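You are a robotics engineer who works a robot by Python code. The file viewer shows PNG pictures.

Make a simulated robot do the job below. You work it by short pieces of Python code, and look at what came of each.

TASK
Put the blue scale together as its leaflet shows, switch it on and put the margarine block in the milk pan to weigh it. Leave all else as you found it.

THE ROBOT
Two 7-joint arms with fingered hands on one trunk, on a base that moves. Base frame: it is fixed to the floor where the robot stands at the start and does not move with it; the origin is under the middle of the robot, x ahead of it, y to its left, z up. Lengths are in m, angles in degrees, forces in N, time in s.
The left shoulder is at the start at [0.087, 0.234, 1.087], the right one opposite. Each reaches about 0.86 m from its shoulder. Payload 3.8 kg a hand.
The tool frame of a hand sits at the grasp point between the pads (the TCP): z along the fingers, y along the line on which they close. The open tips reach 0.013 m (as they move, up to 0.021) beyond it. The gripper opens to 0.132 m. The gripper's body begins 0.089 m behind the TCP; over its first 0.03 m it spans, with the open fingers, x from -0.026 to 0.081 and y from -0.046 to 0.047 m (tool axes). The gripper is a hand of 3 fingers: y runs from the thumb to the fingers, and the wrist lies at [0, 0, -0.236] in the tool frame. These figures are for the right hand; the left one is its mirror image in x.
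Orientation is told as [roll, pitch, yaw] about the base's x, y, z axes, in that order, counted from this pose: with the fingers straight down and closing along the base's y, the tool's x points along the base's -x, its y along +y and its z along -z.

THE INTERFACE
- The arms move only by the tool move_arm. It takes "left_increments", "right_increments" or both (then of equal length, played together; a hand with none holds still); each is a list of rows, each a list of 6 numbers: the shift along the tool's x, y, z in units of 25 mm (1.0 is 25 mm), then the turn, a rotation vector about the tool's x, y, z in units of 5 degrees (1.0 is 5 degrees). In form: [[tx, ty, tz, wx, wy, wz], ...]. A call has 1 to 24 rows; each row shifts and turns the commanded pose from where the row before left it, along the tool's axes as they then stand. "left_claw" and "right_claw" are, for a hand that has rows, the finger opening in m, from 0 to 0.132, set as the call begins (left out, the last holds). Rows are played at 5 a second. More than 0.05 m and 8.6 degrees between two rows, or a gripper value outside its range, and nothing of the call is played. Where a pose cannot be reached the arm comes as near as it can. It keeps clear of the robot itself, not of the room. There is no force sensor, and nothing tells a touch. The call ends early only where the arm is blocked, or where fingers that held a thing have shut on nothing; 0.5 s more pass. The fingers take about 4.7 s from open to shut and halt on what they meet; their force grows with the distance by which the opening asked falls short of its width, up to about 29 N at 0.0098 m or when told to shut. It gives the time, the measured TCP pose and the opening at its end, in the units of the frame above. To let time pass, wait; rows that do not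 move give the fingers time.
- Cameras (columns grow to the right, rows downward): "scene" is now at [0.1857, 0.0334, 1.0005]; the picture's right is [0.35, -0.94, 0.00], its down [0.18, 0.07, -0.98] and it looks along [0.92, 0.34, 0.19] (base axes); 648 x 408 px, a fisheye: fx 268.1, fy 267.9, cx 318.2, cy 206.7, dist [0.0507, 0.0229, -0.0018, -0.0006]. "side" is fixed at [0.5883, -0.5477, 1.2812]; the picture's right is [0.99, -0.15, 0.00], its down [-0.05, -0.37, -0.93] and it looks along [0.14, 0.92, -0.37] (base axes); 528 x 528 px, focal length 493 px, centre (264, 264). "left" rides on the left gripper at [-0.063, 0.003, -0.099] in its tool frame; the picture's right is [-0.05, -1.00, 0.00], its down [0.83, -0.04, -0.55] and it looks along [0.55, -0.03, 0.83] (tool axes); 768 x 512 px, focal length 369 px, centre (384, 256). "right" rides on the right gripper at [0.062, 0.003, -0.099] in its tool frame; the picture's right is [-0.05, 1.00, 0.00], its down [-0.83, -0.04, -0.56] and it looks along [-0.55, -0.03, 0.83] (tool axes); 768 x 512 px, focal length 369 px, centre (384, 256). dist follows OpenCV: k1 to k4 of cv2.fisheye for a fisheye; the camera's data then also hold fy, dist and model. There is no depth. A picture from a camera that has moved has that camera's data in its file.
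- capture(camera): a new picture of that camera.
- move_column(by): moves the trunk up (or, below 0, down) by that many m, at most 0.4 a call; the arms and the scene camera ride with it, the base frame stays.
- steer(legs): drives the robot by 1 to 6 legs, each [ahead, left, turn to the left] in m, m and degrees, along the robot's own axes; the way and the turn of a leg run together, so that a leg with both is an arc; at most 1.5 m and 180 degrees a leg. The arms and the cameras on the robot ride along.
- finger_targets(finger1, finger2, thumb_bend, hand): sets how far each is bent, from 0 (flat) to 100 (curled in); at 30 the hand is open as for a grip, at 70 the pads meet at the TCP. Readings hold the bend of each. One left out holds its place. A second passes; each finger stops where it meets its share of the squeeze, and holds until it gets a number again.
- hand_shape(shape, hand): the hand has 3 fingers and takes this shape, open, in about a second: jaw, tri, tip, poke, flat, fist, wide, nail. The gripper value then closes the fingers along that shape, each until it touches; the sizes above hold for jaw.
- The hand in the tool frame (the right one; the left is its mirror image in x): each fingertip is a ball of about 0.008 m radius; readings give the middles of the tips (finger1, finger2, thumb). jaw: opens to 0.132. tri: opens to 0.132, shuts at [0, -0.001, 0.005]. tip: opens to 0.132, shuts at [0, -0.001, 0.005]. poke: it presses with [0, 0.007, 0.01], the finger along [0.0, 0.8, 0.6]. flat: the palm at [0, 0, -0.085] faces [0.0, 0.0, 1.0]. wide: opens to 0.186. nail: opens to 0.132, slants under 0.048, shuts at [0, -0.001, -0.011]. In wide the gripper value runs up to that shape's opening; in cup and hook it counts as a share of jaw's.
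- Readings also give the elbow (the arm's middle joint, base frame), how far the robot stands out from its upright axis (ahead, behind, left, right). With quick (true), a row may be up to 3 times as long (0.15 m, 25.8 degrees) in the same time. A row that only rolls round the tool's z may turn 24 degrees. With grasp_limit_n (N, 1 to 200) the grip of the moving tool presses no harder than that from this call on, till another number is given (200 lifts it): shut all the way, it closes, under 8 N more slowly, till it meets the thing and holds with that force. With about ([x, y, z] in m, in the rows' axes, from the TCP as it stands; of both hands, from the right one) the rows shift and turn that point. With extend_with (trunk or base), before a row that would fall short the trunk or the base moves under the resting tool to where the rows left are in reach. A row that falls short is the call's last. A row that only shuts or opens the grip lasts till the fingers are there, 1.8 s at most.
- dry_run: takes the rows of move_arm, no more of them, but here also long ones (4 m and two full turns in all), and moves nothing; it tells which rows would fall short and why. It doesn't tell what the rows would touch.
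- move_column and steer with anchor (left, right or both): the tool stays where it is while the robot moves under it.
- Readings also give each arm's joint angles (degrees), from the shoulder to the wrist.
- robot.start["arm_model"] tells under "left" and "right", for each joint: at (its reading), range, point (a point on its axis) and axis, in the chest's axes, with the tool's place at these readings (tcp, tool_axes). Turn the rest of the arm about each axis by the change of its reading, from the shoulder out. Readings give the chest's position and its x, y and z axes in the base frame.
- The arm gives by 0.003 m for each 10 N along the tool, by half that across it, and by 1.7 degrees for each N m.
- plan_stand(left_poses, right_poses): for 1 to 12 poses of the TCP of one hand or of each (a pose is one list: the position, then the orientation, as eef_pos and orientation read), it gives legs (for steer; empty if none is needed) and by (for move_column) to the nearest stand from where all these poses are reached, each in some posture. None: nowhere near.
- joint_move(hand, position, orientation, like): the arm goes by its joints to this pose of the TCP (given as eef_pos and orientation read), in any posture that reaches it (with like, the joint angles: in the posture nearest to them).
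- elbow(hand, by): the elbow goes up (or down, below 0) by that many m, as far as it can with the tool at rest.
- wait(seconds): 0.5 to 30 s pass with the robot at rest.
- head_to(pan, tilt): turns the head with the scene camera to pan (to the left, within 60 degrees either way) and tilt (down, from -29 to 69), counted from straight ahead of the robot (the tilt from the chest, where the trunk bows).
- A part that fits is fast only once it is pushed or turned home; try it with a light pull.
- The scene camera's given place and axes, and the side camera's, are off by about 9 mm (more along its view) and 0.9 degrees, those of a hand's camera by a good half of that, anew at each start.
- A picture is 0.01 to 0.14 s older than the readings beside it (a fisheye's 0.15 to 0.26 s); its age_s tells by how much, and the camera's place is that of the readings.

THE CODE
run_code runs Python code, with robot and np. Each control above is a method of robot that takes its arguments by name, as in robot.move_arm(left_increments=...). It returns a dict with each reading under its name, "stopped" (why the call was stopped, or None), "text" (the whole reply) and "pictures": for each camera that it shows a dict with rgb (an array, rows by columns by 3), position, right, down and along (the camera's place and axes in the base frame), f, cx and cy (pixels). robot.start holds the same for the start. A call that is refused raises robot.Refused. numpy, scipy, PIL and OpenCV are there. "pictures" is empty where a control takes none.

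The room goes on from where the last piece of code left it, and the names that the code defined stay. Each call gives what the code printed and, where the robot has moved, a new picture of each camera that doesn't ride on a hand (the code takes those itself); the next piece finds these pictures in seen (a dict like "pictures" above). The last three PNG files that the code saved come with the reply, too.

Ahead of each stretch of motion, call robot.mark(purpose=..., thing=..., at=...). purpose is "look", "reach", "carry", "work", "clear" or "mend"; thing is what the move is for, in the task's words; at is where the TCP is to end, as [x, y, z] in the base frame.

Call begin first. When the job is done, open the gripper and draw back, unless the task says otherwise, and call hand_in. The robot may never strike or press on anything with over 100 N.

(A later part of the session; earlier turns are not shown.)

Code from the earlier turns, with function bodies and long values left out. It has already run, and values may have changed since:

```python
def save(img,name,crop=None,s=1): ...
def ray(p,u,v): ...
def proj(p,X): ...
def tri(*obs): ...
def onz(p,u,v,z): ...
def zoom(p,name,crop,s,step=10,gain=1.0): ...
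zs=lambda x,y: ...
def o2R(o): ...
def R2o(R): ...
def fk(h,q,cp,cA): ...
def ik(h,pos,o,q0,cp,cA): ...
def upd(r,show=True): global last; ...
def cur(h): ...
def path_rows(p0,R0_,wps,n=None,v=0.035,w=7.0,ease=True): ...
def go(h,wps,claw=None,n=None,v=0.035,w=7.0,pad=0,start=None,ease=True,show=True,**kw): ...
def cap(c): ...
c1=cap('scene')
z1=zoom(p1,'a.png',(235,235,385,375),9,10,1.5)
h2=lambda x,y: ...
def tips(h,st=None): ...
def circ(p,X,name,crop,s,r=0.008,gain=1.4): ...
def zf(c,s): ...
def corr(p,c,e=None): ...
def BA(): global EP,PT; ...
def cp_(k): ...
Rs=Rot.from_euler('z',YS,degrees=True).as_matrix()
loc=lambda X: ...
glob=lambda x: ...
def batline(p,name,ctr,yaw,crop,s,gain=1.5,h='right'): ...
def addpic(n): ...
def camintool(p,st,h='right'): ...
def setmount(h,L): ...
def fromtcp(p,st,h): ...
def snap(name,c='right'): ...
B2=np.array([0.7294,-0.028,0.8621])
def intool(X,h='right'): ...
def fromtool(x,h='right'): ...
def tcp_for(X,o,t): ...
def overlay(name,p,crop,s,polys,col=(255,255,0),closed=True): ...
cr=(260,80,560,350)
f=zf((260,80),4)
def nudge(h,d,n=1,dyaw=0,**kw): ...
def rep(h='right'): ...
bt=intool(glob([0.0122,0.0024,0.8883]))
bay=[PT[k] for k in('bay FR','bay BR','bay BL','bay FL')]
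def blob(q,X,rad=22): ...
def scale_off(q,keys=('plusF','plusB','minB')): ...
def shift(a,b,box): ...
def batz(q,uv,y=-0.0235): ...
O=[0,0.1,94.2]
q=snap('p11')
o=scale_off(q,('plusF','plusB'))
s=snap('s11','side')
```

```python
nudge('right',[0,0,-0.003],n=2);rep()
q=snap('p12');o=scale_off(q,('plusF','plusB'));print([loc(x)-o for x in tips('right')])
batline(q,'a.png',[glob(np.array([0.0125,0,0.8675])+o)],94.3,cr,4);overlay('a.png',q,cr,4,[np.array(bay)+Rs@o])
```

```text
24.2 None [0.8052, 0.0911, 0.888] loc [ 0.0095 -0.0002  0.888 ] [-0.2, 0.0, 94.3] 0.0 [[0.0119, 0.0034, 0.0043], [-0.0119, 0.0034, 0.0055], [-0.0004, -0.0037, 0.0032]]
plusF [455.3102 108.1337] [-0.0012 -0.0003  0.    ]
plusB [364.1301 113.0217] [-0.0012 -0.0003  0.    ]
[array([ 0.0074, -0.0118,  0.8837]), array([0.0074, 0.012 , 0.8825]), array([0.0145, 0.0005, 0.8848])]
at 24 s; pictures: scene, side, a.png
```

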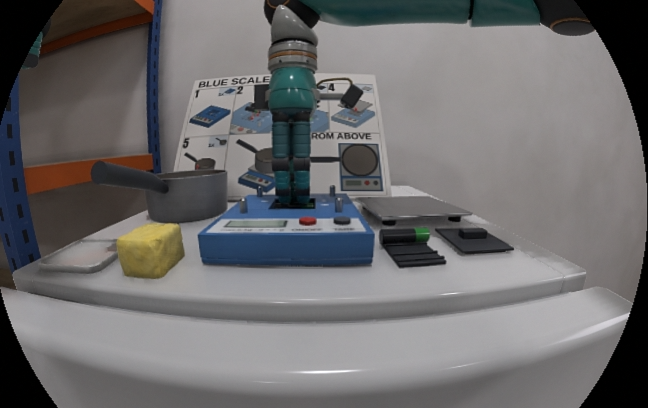

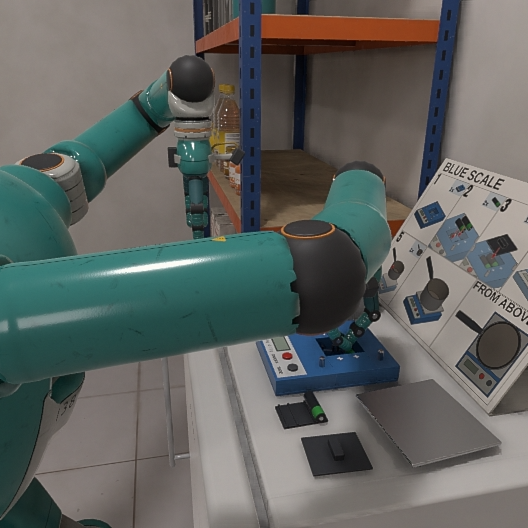

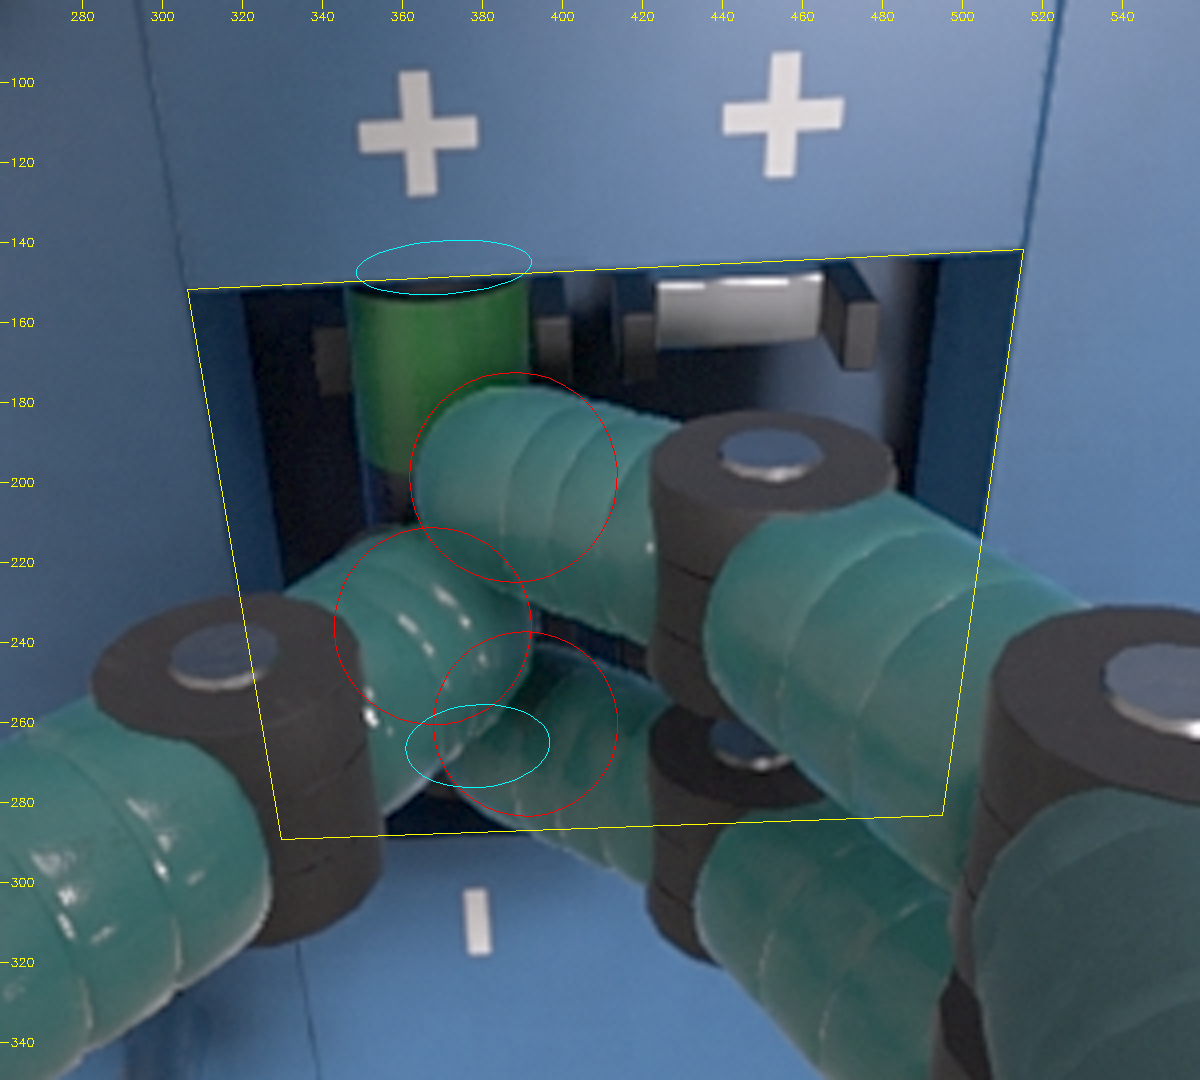

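```python
robot.mark(purpose='reach',thing='second battery',at=[B2[0],B2[1],0.8705])
O2=[0,0,96.3]
go('right',[(glob([0.011,0,0.910]),O),(glob([0.0,-0.015,0.925]),O),([B2[0]+0.01,B2[1]+0.015,0.922],O2),([B2[0],B2[1],0.905],O2),([B2[0],B2[1],0.887],O2)],claw=0.022,v=0.025,start=(glob([0.011,0,0.8825]),o2R(O)),show=False);rep()
q=snap('p13');c=snap('c13','scene')
batline(q,'a.png',[B2],96.4,(230,40,530,330),4)
batline(c,'b.png',[B2],96.4,(350,150,500,290),7)
save(q['rgb'],'c.png',None,2)
```

```text
26.7 None [0.7319, -0.0281, 0.8841] loc [-0.0725 -0.1136  0.8841] [-0.2, -0.1, 96.1] 0.0237 [[0.0125, 0.0189, 0.0054], [-0.0115, 0.0191, 0.0049], [0.0003, -0.0199, 0.0034]]
at 27 s; pictures: scene, side, a.png, b.png, c.png
```

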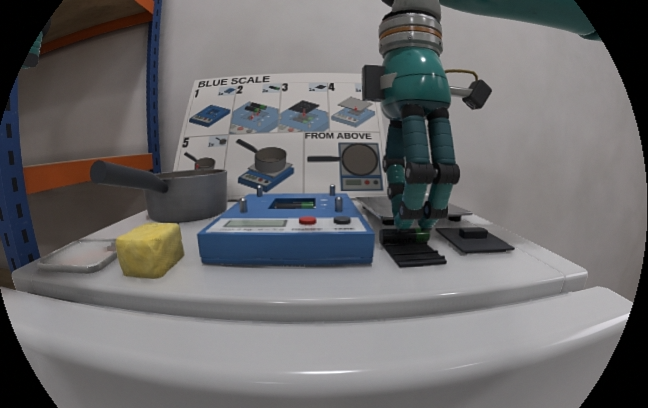

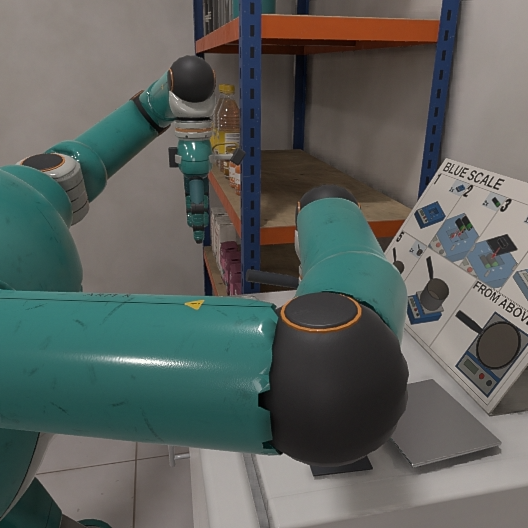

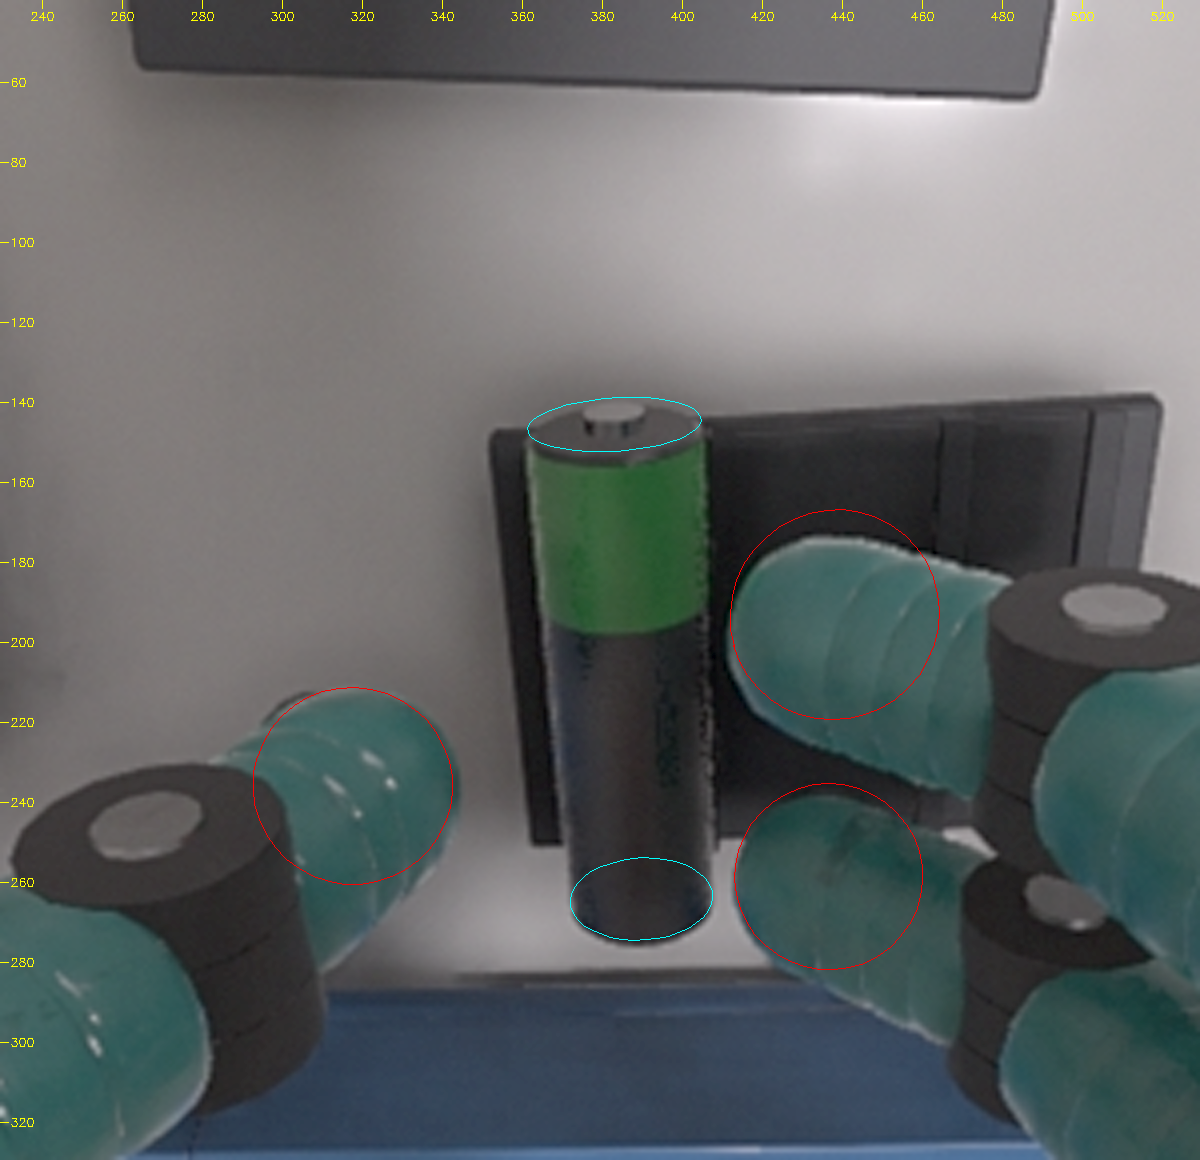

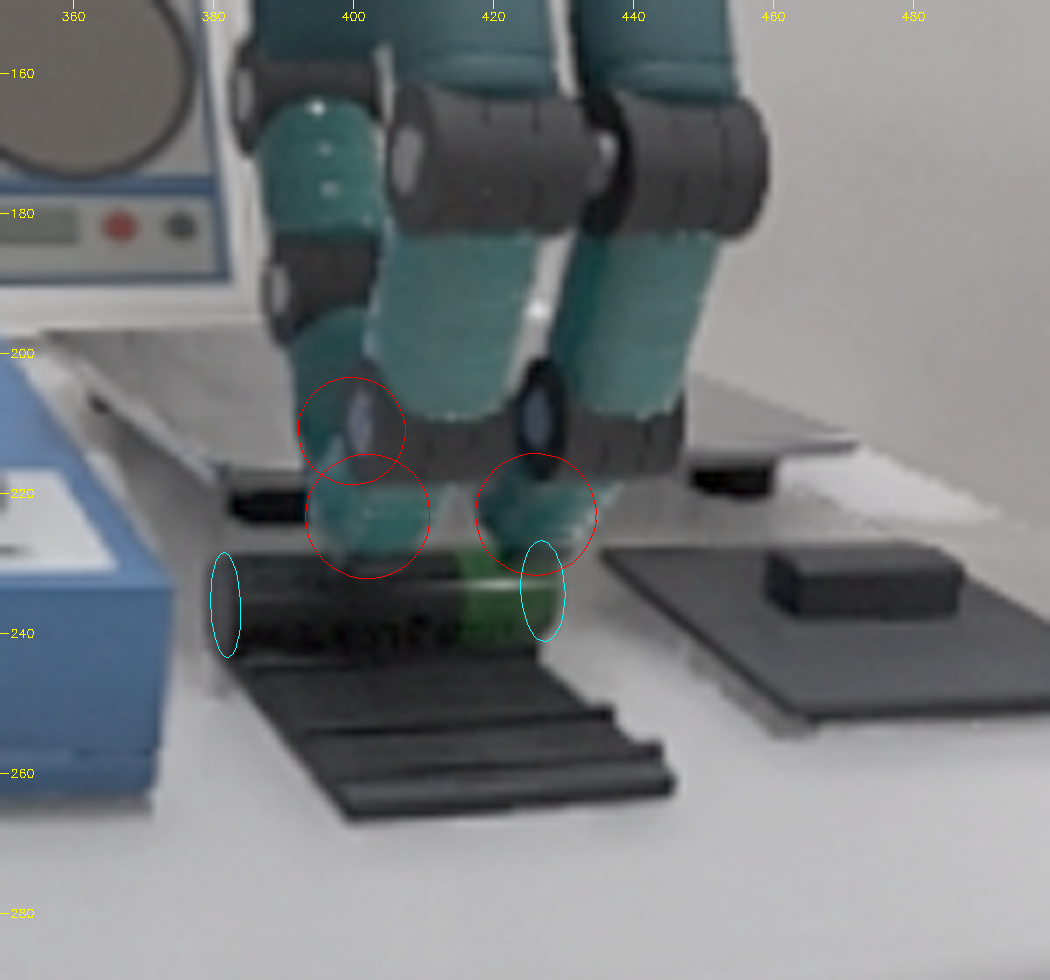

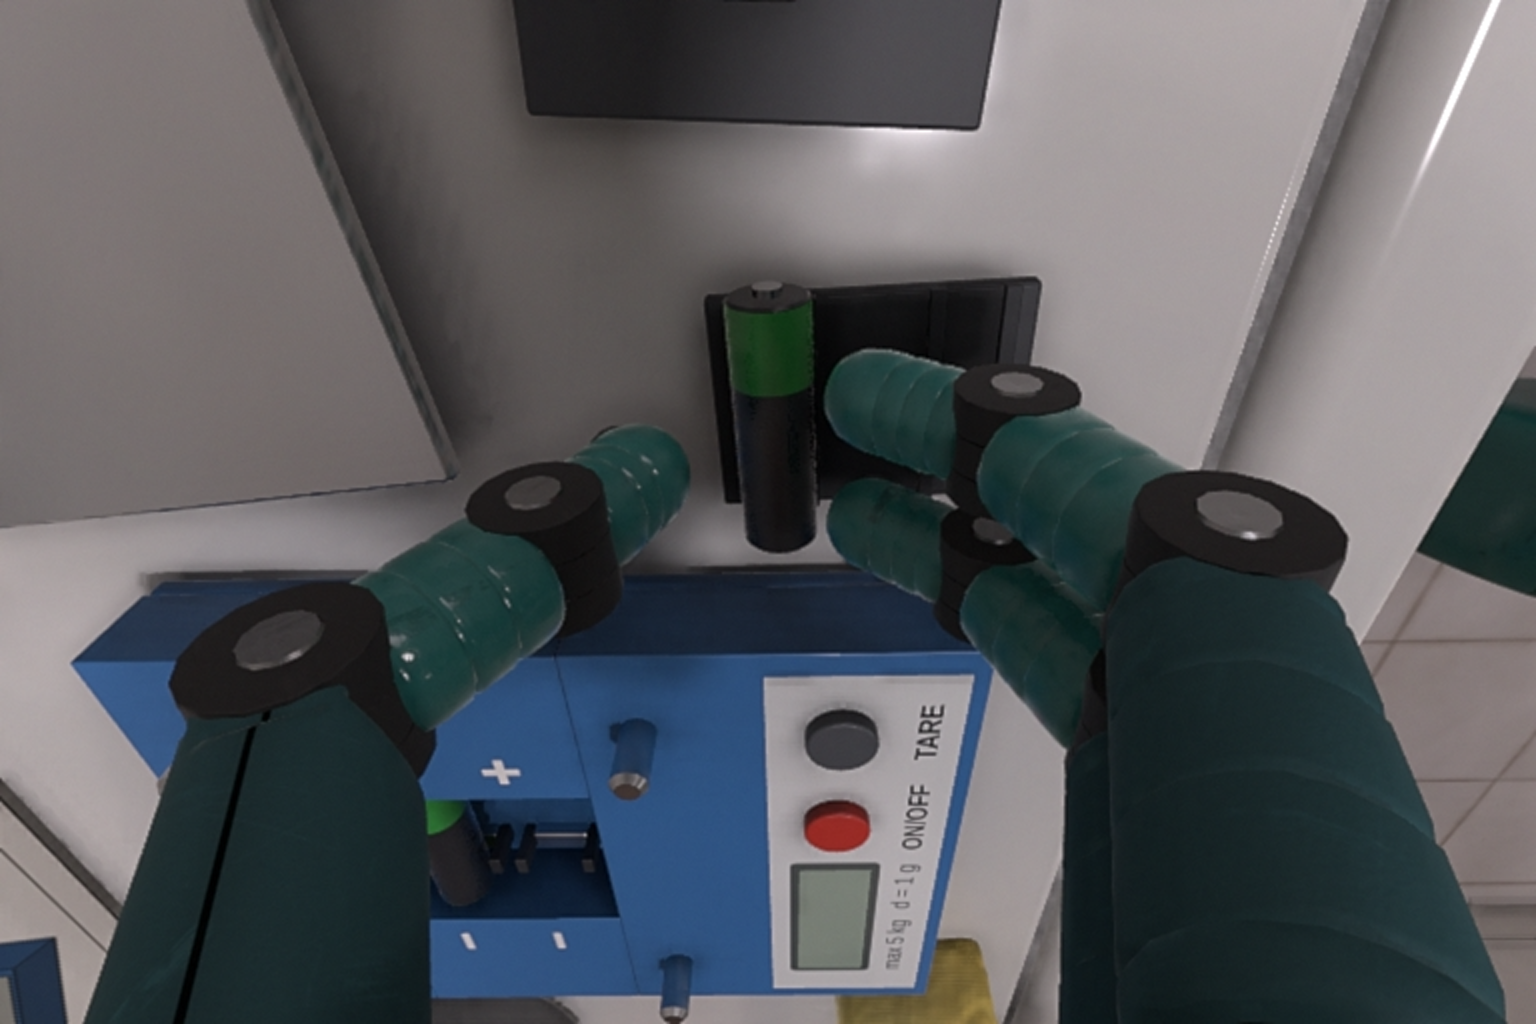

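```python
zs_=[0.8675,0.8715,0.8755]
batline(q,'a.png',[glob([0.0125,0,z]) for z in zs_],94.3,(200,375,330,480),9,gain=2)
batline(c,'b.png',[glob([0.0125,0,z]) for z in zs_[:1]],94.3,(255,180,335,220),14,gain=1.8)
zoom(c1,'c.png',(255,180,335,220),14,20,1.8)
```

```text
at 27 s; pictures: a.png, b.png, c.png
```

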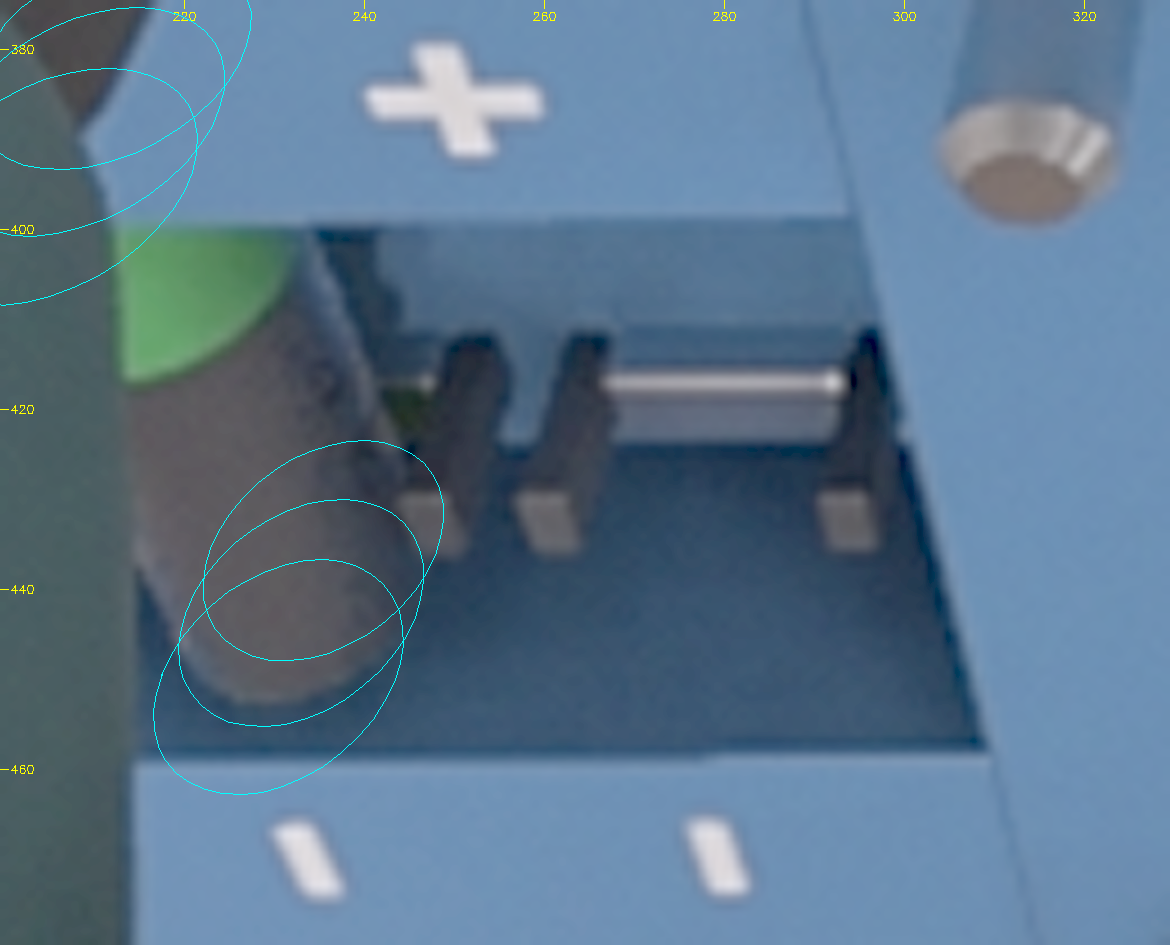

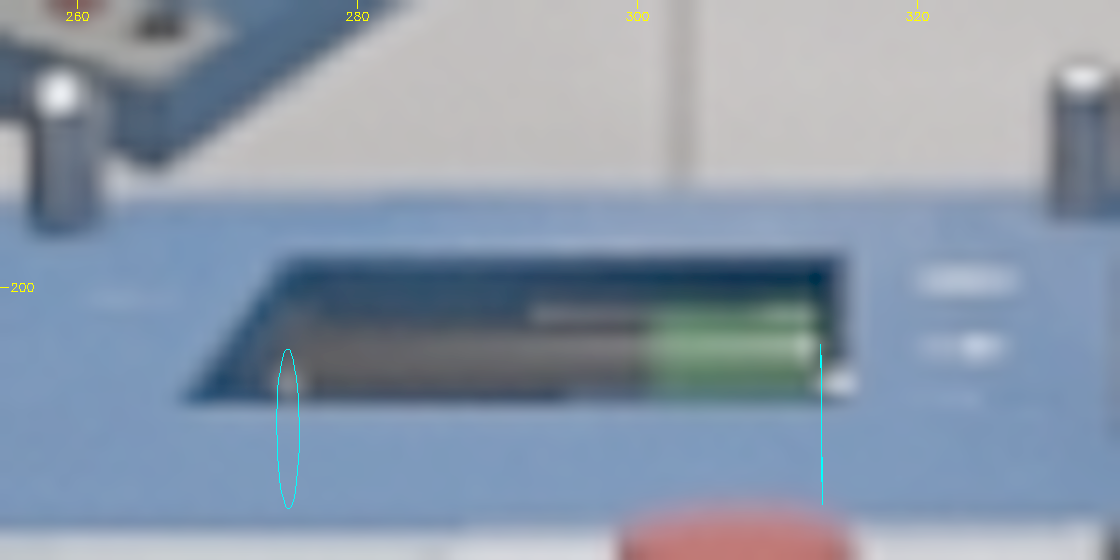

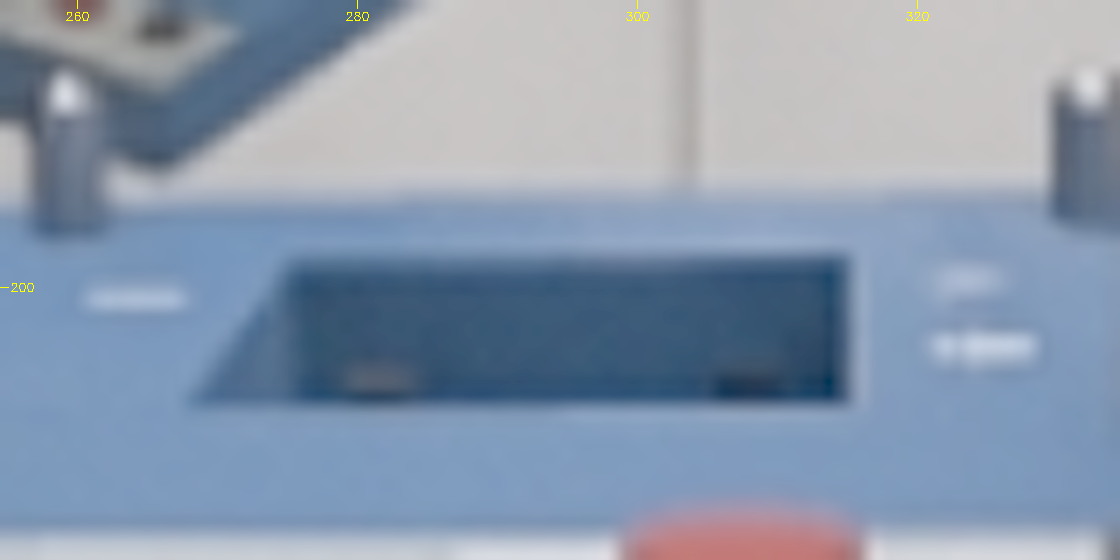

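```python
q5=cp_('p5');f=zf((260,80),4)
print('seat',batz(q5,f(736,262),-0.017),'post',batz(q5,f(643,287),-0.017))
g=zf((200,375),9)
print('seat',batz(q,g(725,384),0.014),'post top',batz(q,g(542,492),0.014),'post foot',batz(q,g(588,335),0.014))
print('seat',batz(cp_('p1'),z1(545,555),0.014),batz(cp_('p1'),z1(545,578),0.017))
```

```text
seat [-0.0122 -0.017   0.864 ] post [-0.0034 -0.017   0.87  ]
seat [-0.0136  0.014   0.8632] post top [-0.0042  0.014   0.8703] post foot [-0.0041  0.014   0.8598]
seat [0.0123 0.014  0.863 ] [0.013  0.017  0.8627]
at 27 s; pictures: none, as the robot has not moved
```

```python
nudge('right',[-0.0027,0.0003,-0.0138],n=3,claw=0.019);rep()
upd(robot.move_arm(right_increments=[[0]*6],right_claw=0.0,grasp_limit_n=8),False);rep()
q=snap('p14')
batline(q,'a.png',[fromtool(bt)],96.4,(230,60,530,330),4)
```

```text
27.8 None [0.7288, -0.0275, 0.8721] loc [-0.0755 -0.1127  0.8721] [-0.2, -0.1, 96.1] 0.019 [[0.0129, 0.0172, 0.0046], [-0.0122, 0.0179, 0.0055], [-0.0002, -0.018, 0.0039]]
29.1 None [0.7285, -0.0273, 0.8725] loc [-0.0758 -0.1125  0.8725] [-0.2, -0.1, 96.1] 0.0092 [[0.0122, 0.0117, 0.0051], [-0.0116, 0.0123, 0.0052], [0.0002, -0.0124, 0.0036]]
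at 29 s; pictures: scene, side, a.png
```

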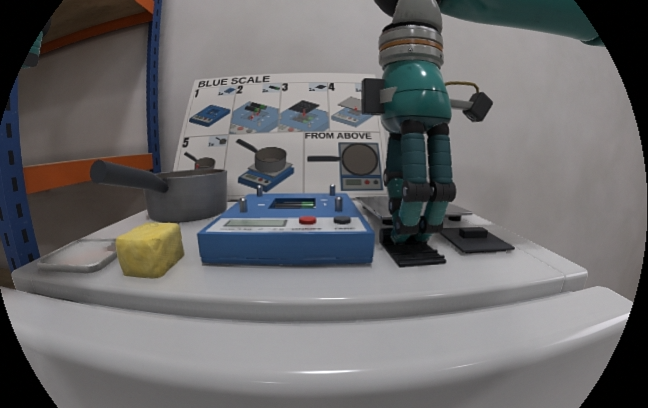

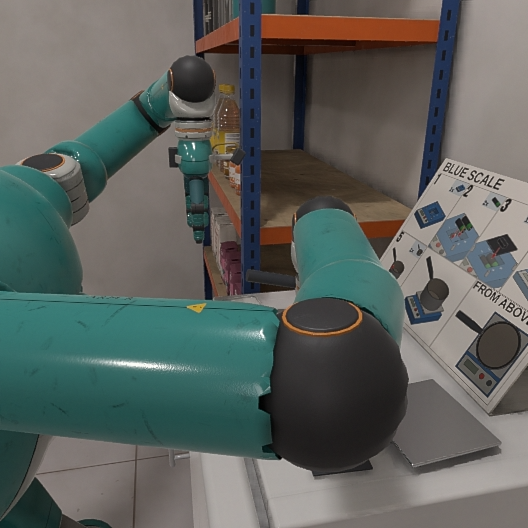

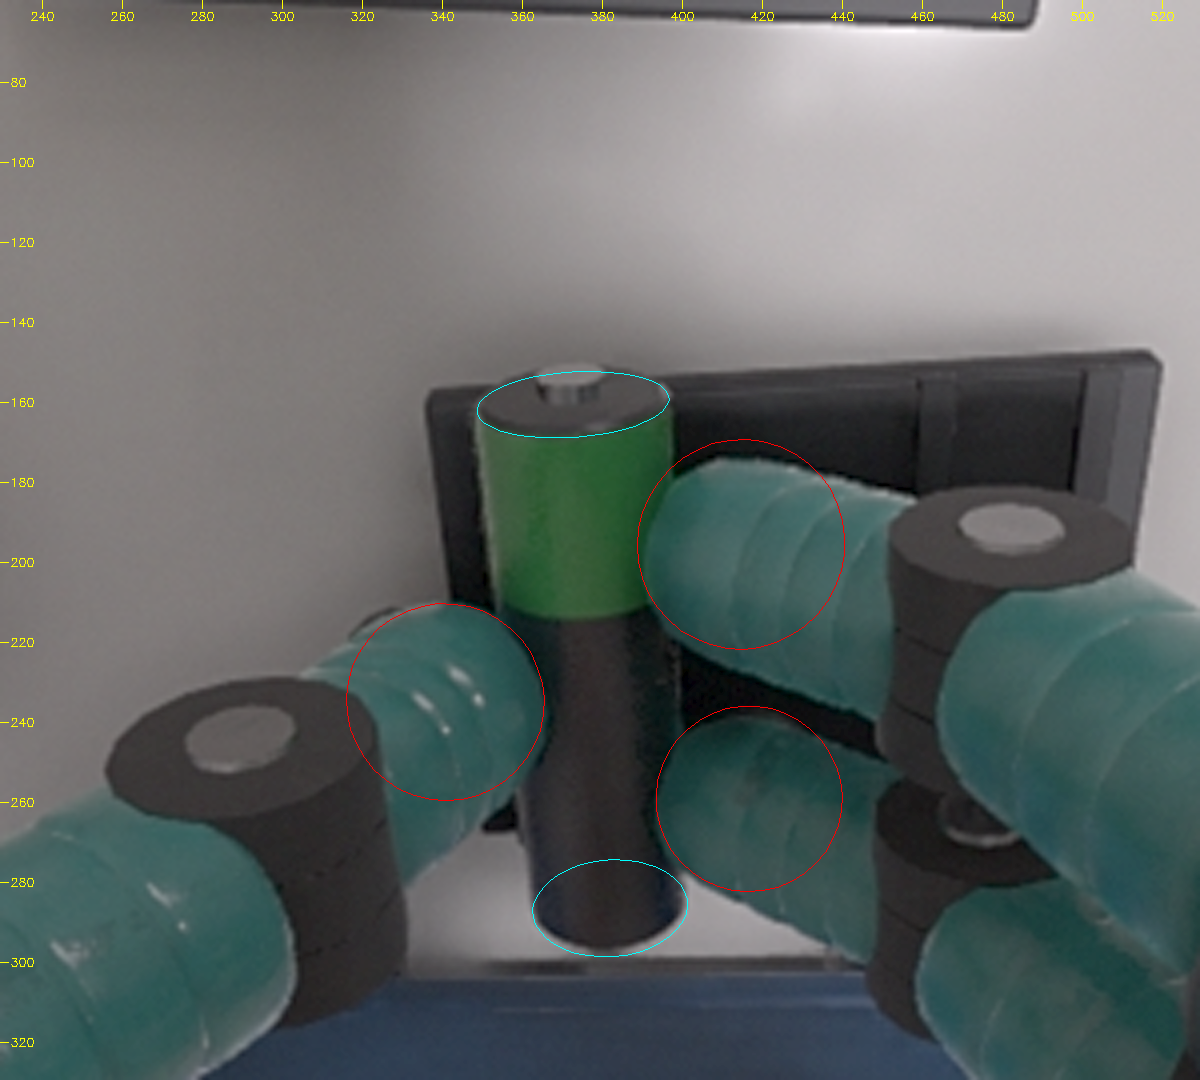

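```python
bt=np.array([-0.0006,-0.0006,0.0087])
O=[0,0,94.3]
tg=tcp_for(glob([-0.0125,0,0.890]),O,bt)
robot.mark(purpose='carry',thing='second battery',at=[tg[0],tg[1],0.891])
go('right',[([0.729,-0.027,0.895],O2),([0.732,-0.022,0.918],O2),([0.748,0.012,0.930],[0,0,95.5]),([tg[0]-0.005,tg[1]-0.014,0.926],O),([tg[0],tg[1],0.913],O),(tg,O)],v=0.019,show=False);rep()
q=snap('p15');o=scale_off(q,('plusF','plusB'));print('battery in scale',loc(fromtool(bt))-o)
batline(q,'a.png',[fromtool(bt)],94.3,(220,80,520,350),4);overlay('a.png',q,(220,80),4,[np.array(bay)+Rs@o])
c=snap('c15','scene');batline(c,'b.png',[fromtool(bt)],94.3,(240,150,350,230),9);overlay('b.png',c,(240,150),9,[bay])
```

```text
32.0 None [0.7811, 0.0899, 0.898] loc [-0.0146  0.0004  0.898 ] [-0.2, 0.0, 94.6] 0.0076 [[0.0122, 0.0117, 0.0051], [-0.0116, 0.0123, 0.0052], [0.0002, -0.0124, 0.0036]]
plusF [367.9194 105.4839] [-0.0003  0.0004  0.    ]
battery in scale [-0.0136  0.0006  0.8893]
at 32 s; pictures: scene, side, a.png, b.png
```

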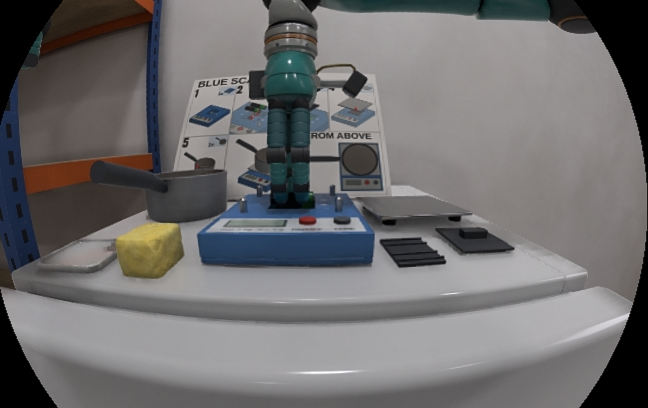

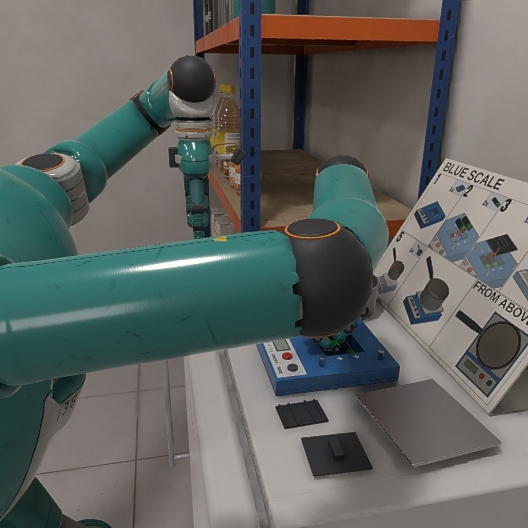

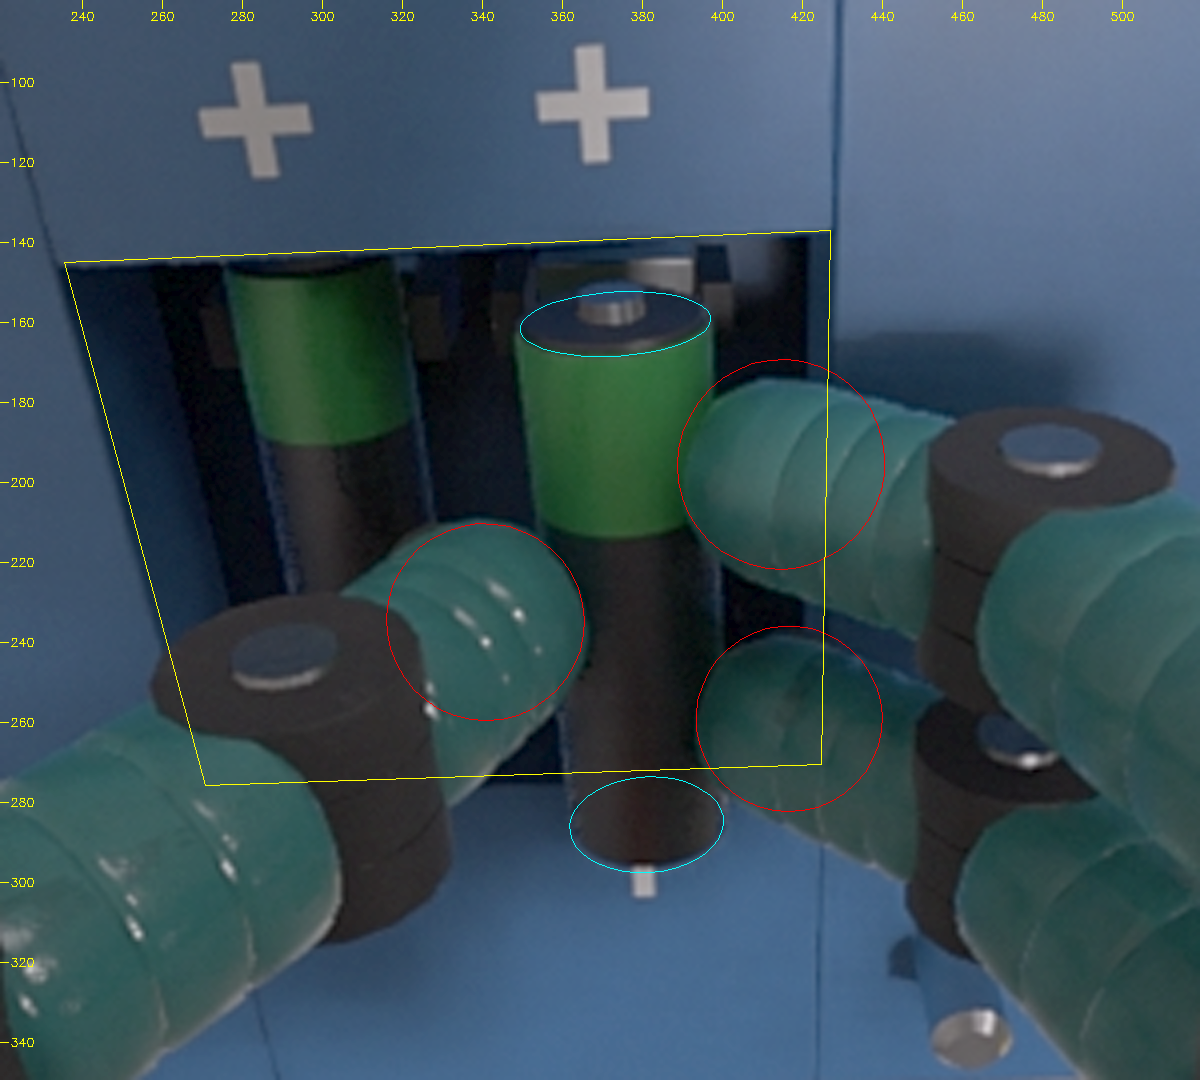

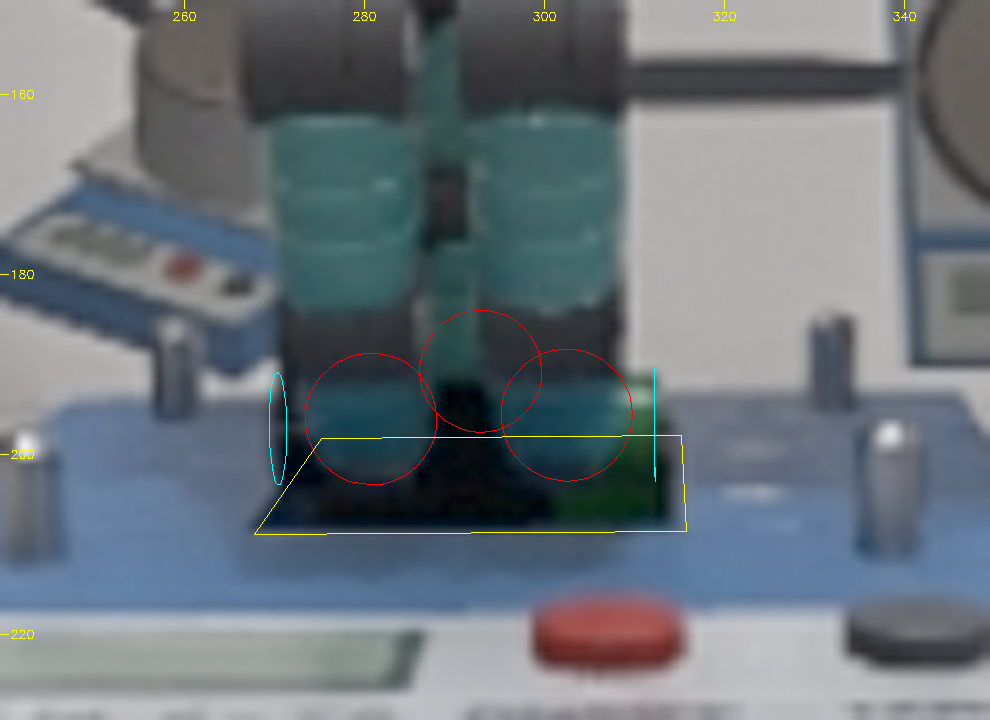

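```python
bt=np.array([-0.0003,-0.0006,0.0087])
nudge('right',Rs@[0.0013,-0.0002,-0.0072],n=3);rep()
cr=(220,80,520,350)
q=snap('p16');o=scale_off(q,('plusF',));b=loc(fromtool(bt))-o;print('battery in scale',b)
batline(q,'a.png',[fromtool(bt)],94.3,cr,4);overlay('a.png',q,cr[:2],4,[np.array(bay)+Rs@o])
if abs(b[0]+0.0125)<0.0013 and abs(b[1])<0.0009:
    upd(robot.move_arm(right_increments=[[0]*6],right_claw=0.014),False);rep()
    q=snap('p17');o=scale_off(q,('plusF',))
    batline(q,'b.png',[glob(np.array([-0.0125,0,0.8755])+o)],94.3,cr,4);overlay('b.png',q,cr[:2],4,[np.array(bay)+Rs@o])
```

```text
33.1 None [0.7816, 0.0901, 0.8897] loc [-0.0141  0.0006  0.8897] [0.4, 0.0, 94.5] 0.0076 [[0.0122, 0.0117, 0.0051], [-0.0116, 0.0123, 0.0052], [0.0002, -0.0124, 0.0036]]
plusF [369.9861 110.856 ] [-0.0009  0.0004  0.    ]
battery in scale [-0.0126  0.0005  0.881 ]
34.2 None [0.7822, 0.0907, 0.89] loc [-0.0134  0.0011  0.89  ] [0.4, -0.1, 94.4] 0.0131 [[0.0119, 0.0137, 0.0049], [-0.0123, 0.0145, 0.0057], [0.0001, -0.0155, 0.0035]]
plusF [370.7265 110.047 ] [-0.0006  0.0008  0.    ]
at 34 s; pictures: scene, side, a.png, b.png
```

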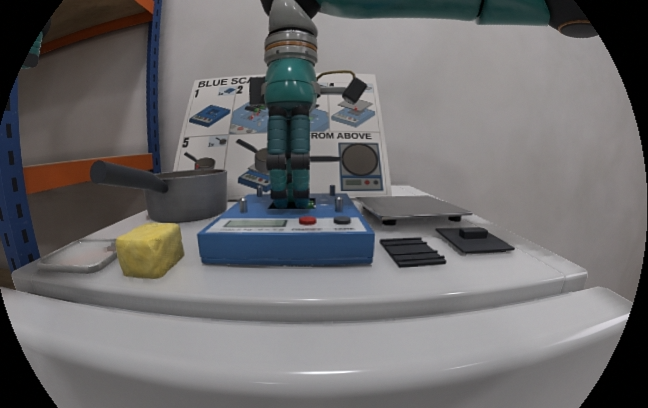

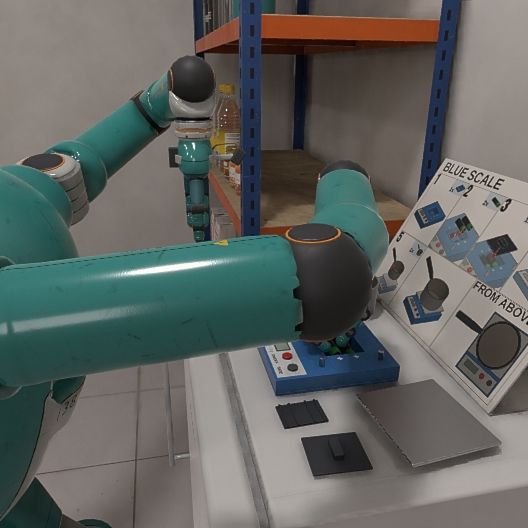

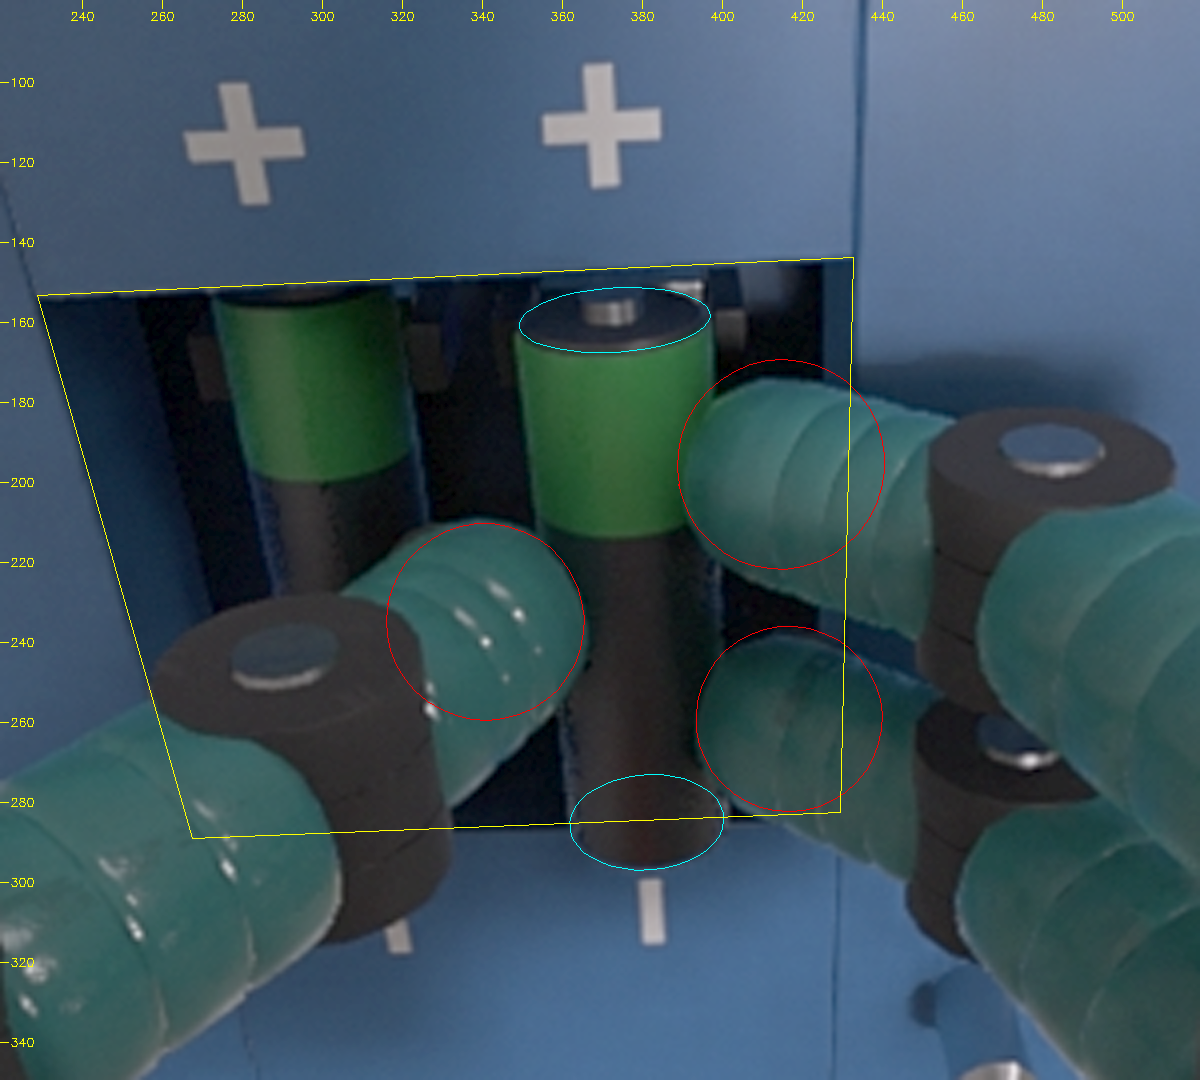

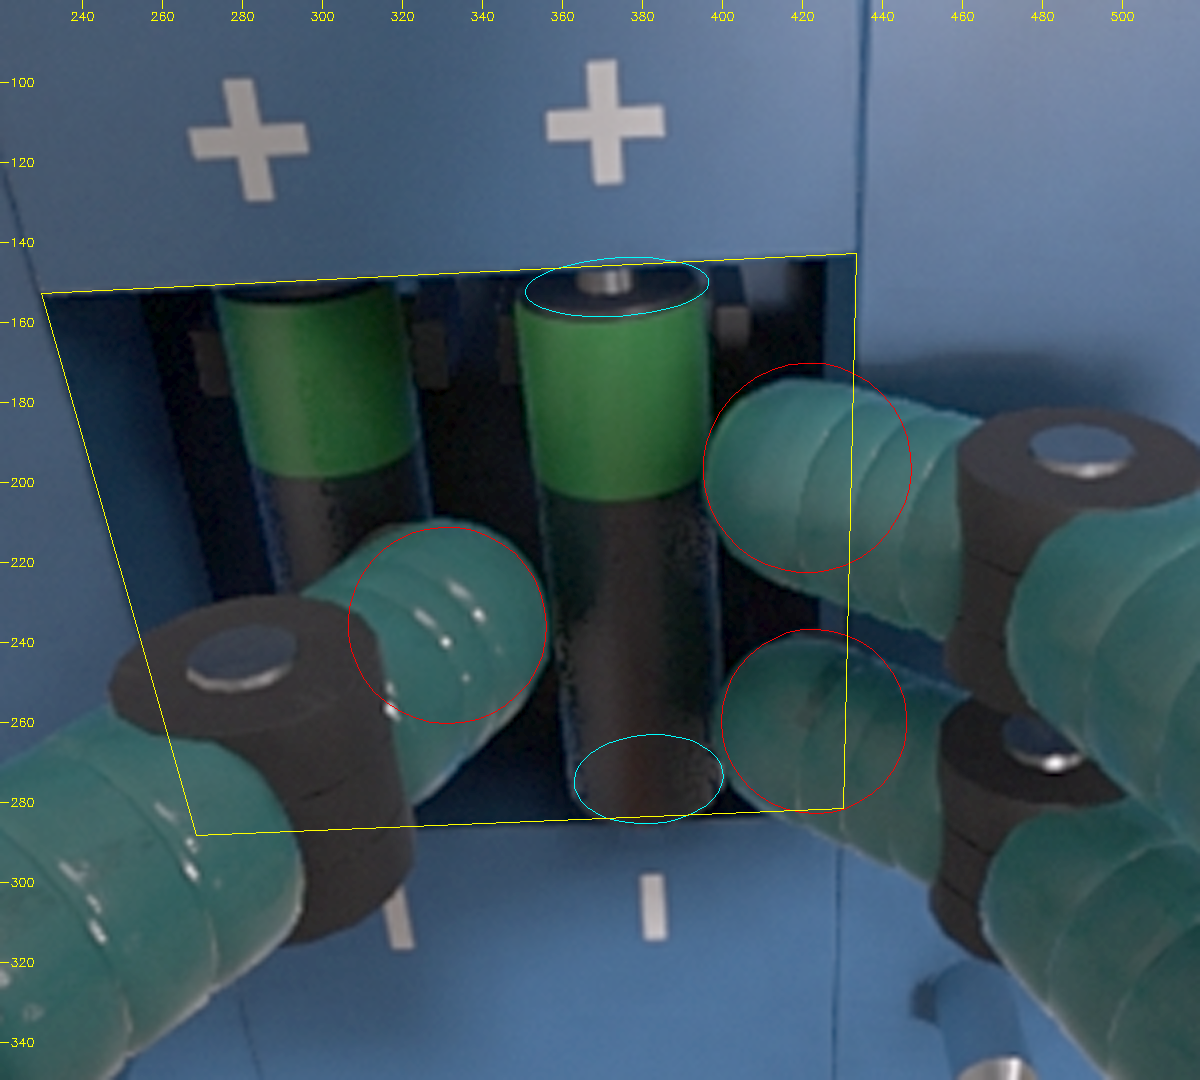

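```python
robot.mark(purpose='work',thing='second battery',at=glob([-0.012,0,0.888]).tolist())
nudge('right',Rs@[0.0012,0,0.0075],n=2);rep()
upd(robot.move_arm(right_increments=[[0]*6],right_claw=0.0,grasp_limit_n=200),False);rep()
pfree=cur('right')
nudge('right',[0,0,-0.0148],n=7);rep()
q=snap('p18');o=scale_off(q,('plusF',));print([loc(x)-o for x in tips('right')])
batline(q,'a.png',[glob(np.array([x,0,0.8705])+o) for x in(-0.0125,0.0125)],94.3,cr,4);overlay('a.png',q,cr[:2],4,[np.array(bay)+Rs@o])
```

```text
35.1 None [0.7827, 0.0885, 0.8963] loc [-0.0131 -0.0011  0.8963] [0.4, 0.1, 94.6] 0.013 [[0.0117, 0.0153, 0.0062], [-0.0118, 0.016, 0.0066], [0.0001, -0.0155, 0.0035]]
36.0 None [0.7828, 0.0886, 0.8963] loc [-0.013  -0.001   0.8963] [0.4, 0.1, 94.5] 0.0001 [[0.0123, 0.0043, 0.004], [-0.0126, 0.0034, 0.0039], [0.0, -0.0028, 0.0029]]
37.5 None [0.7836, 0.0892, 0.8878] loc [-0.0122 -0.0005  0.8878] [0.2, 0.0, 94.5] 0.0001 [[0.0123, 0.0031, 0.0042], [-0.0118, 0.0036, 0.0034], [-0.001, -0.0049, 0.0036]]
plusF [374.0455 115.4148] [-0.0001  0.0002  0.    ]
[array([-0.0151, -0.013 ,  0.8836]), array([-0.0157,  0.0111,  0.8844]), array([-0.0072,  0.0003,  0.8842])]
at 38 s; pictures: scene, side, a.png
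```

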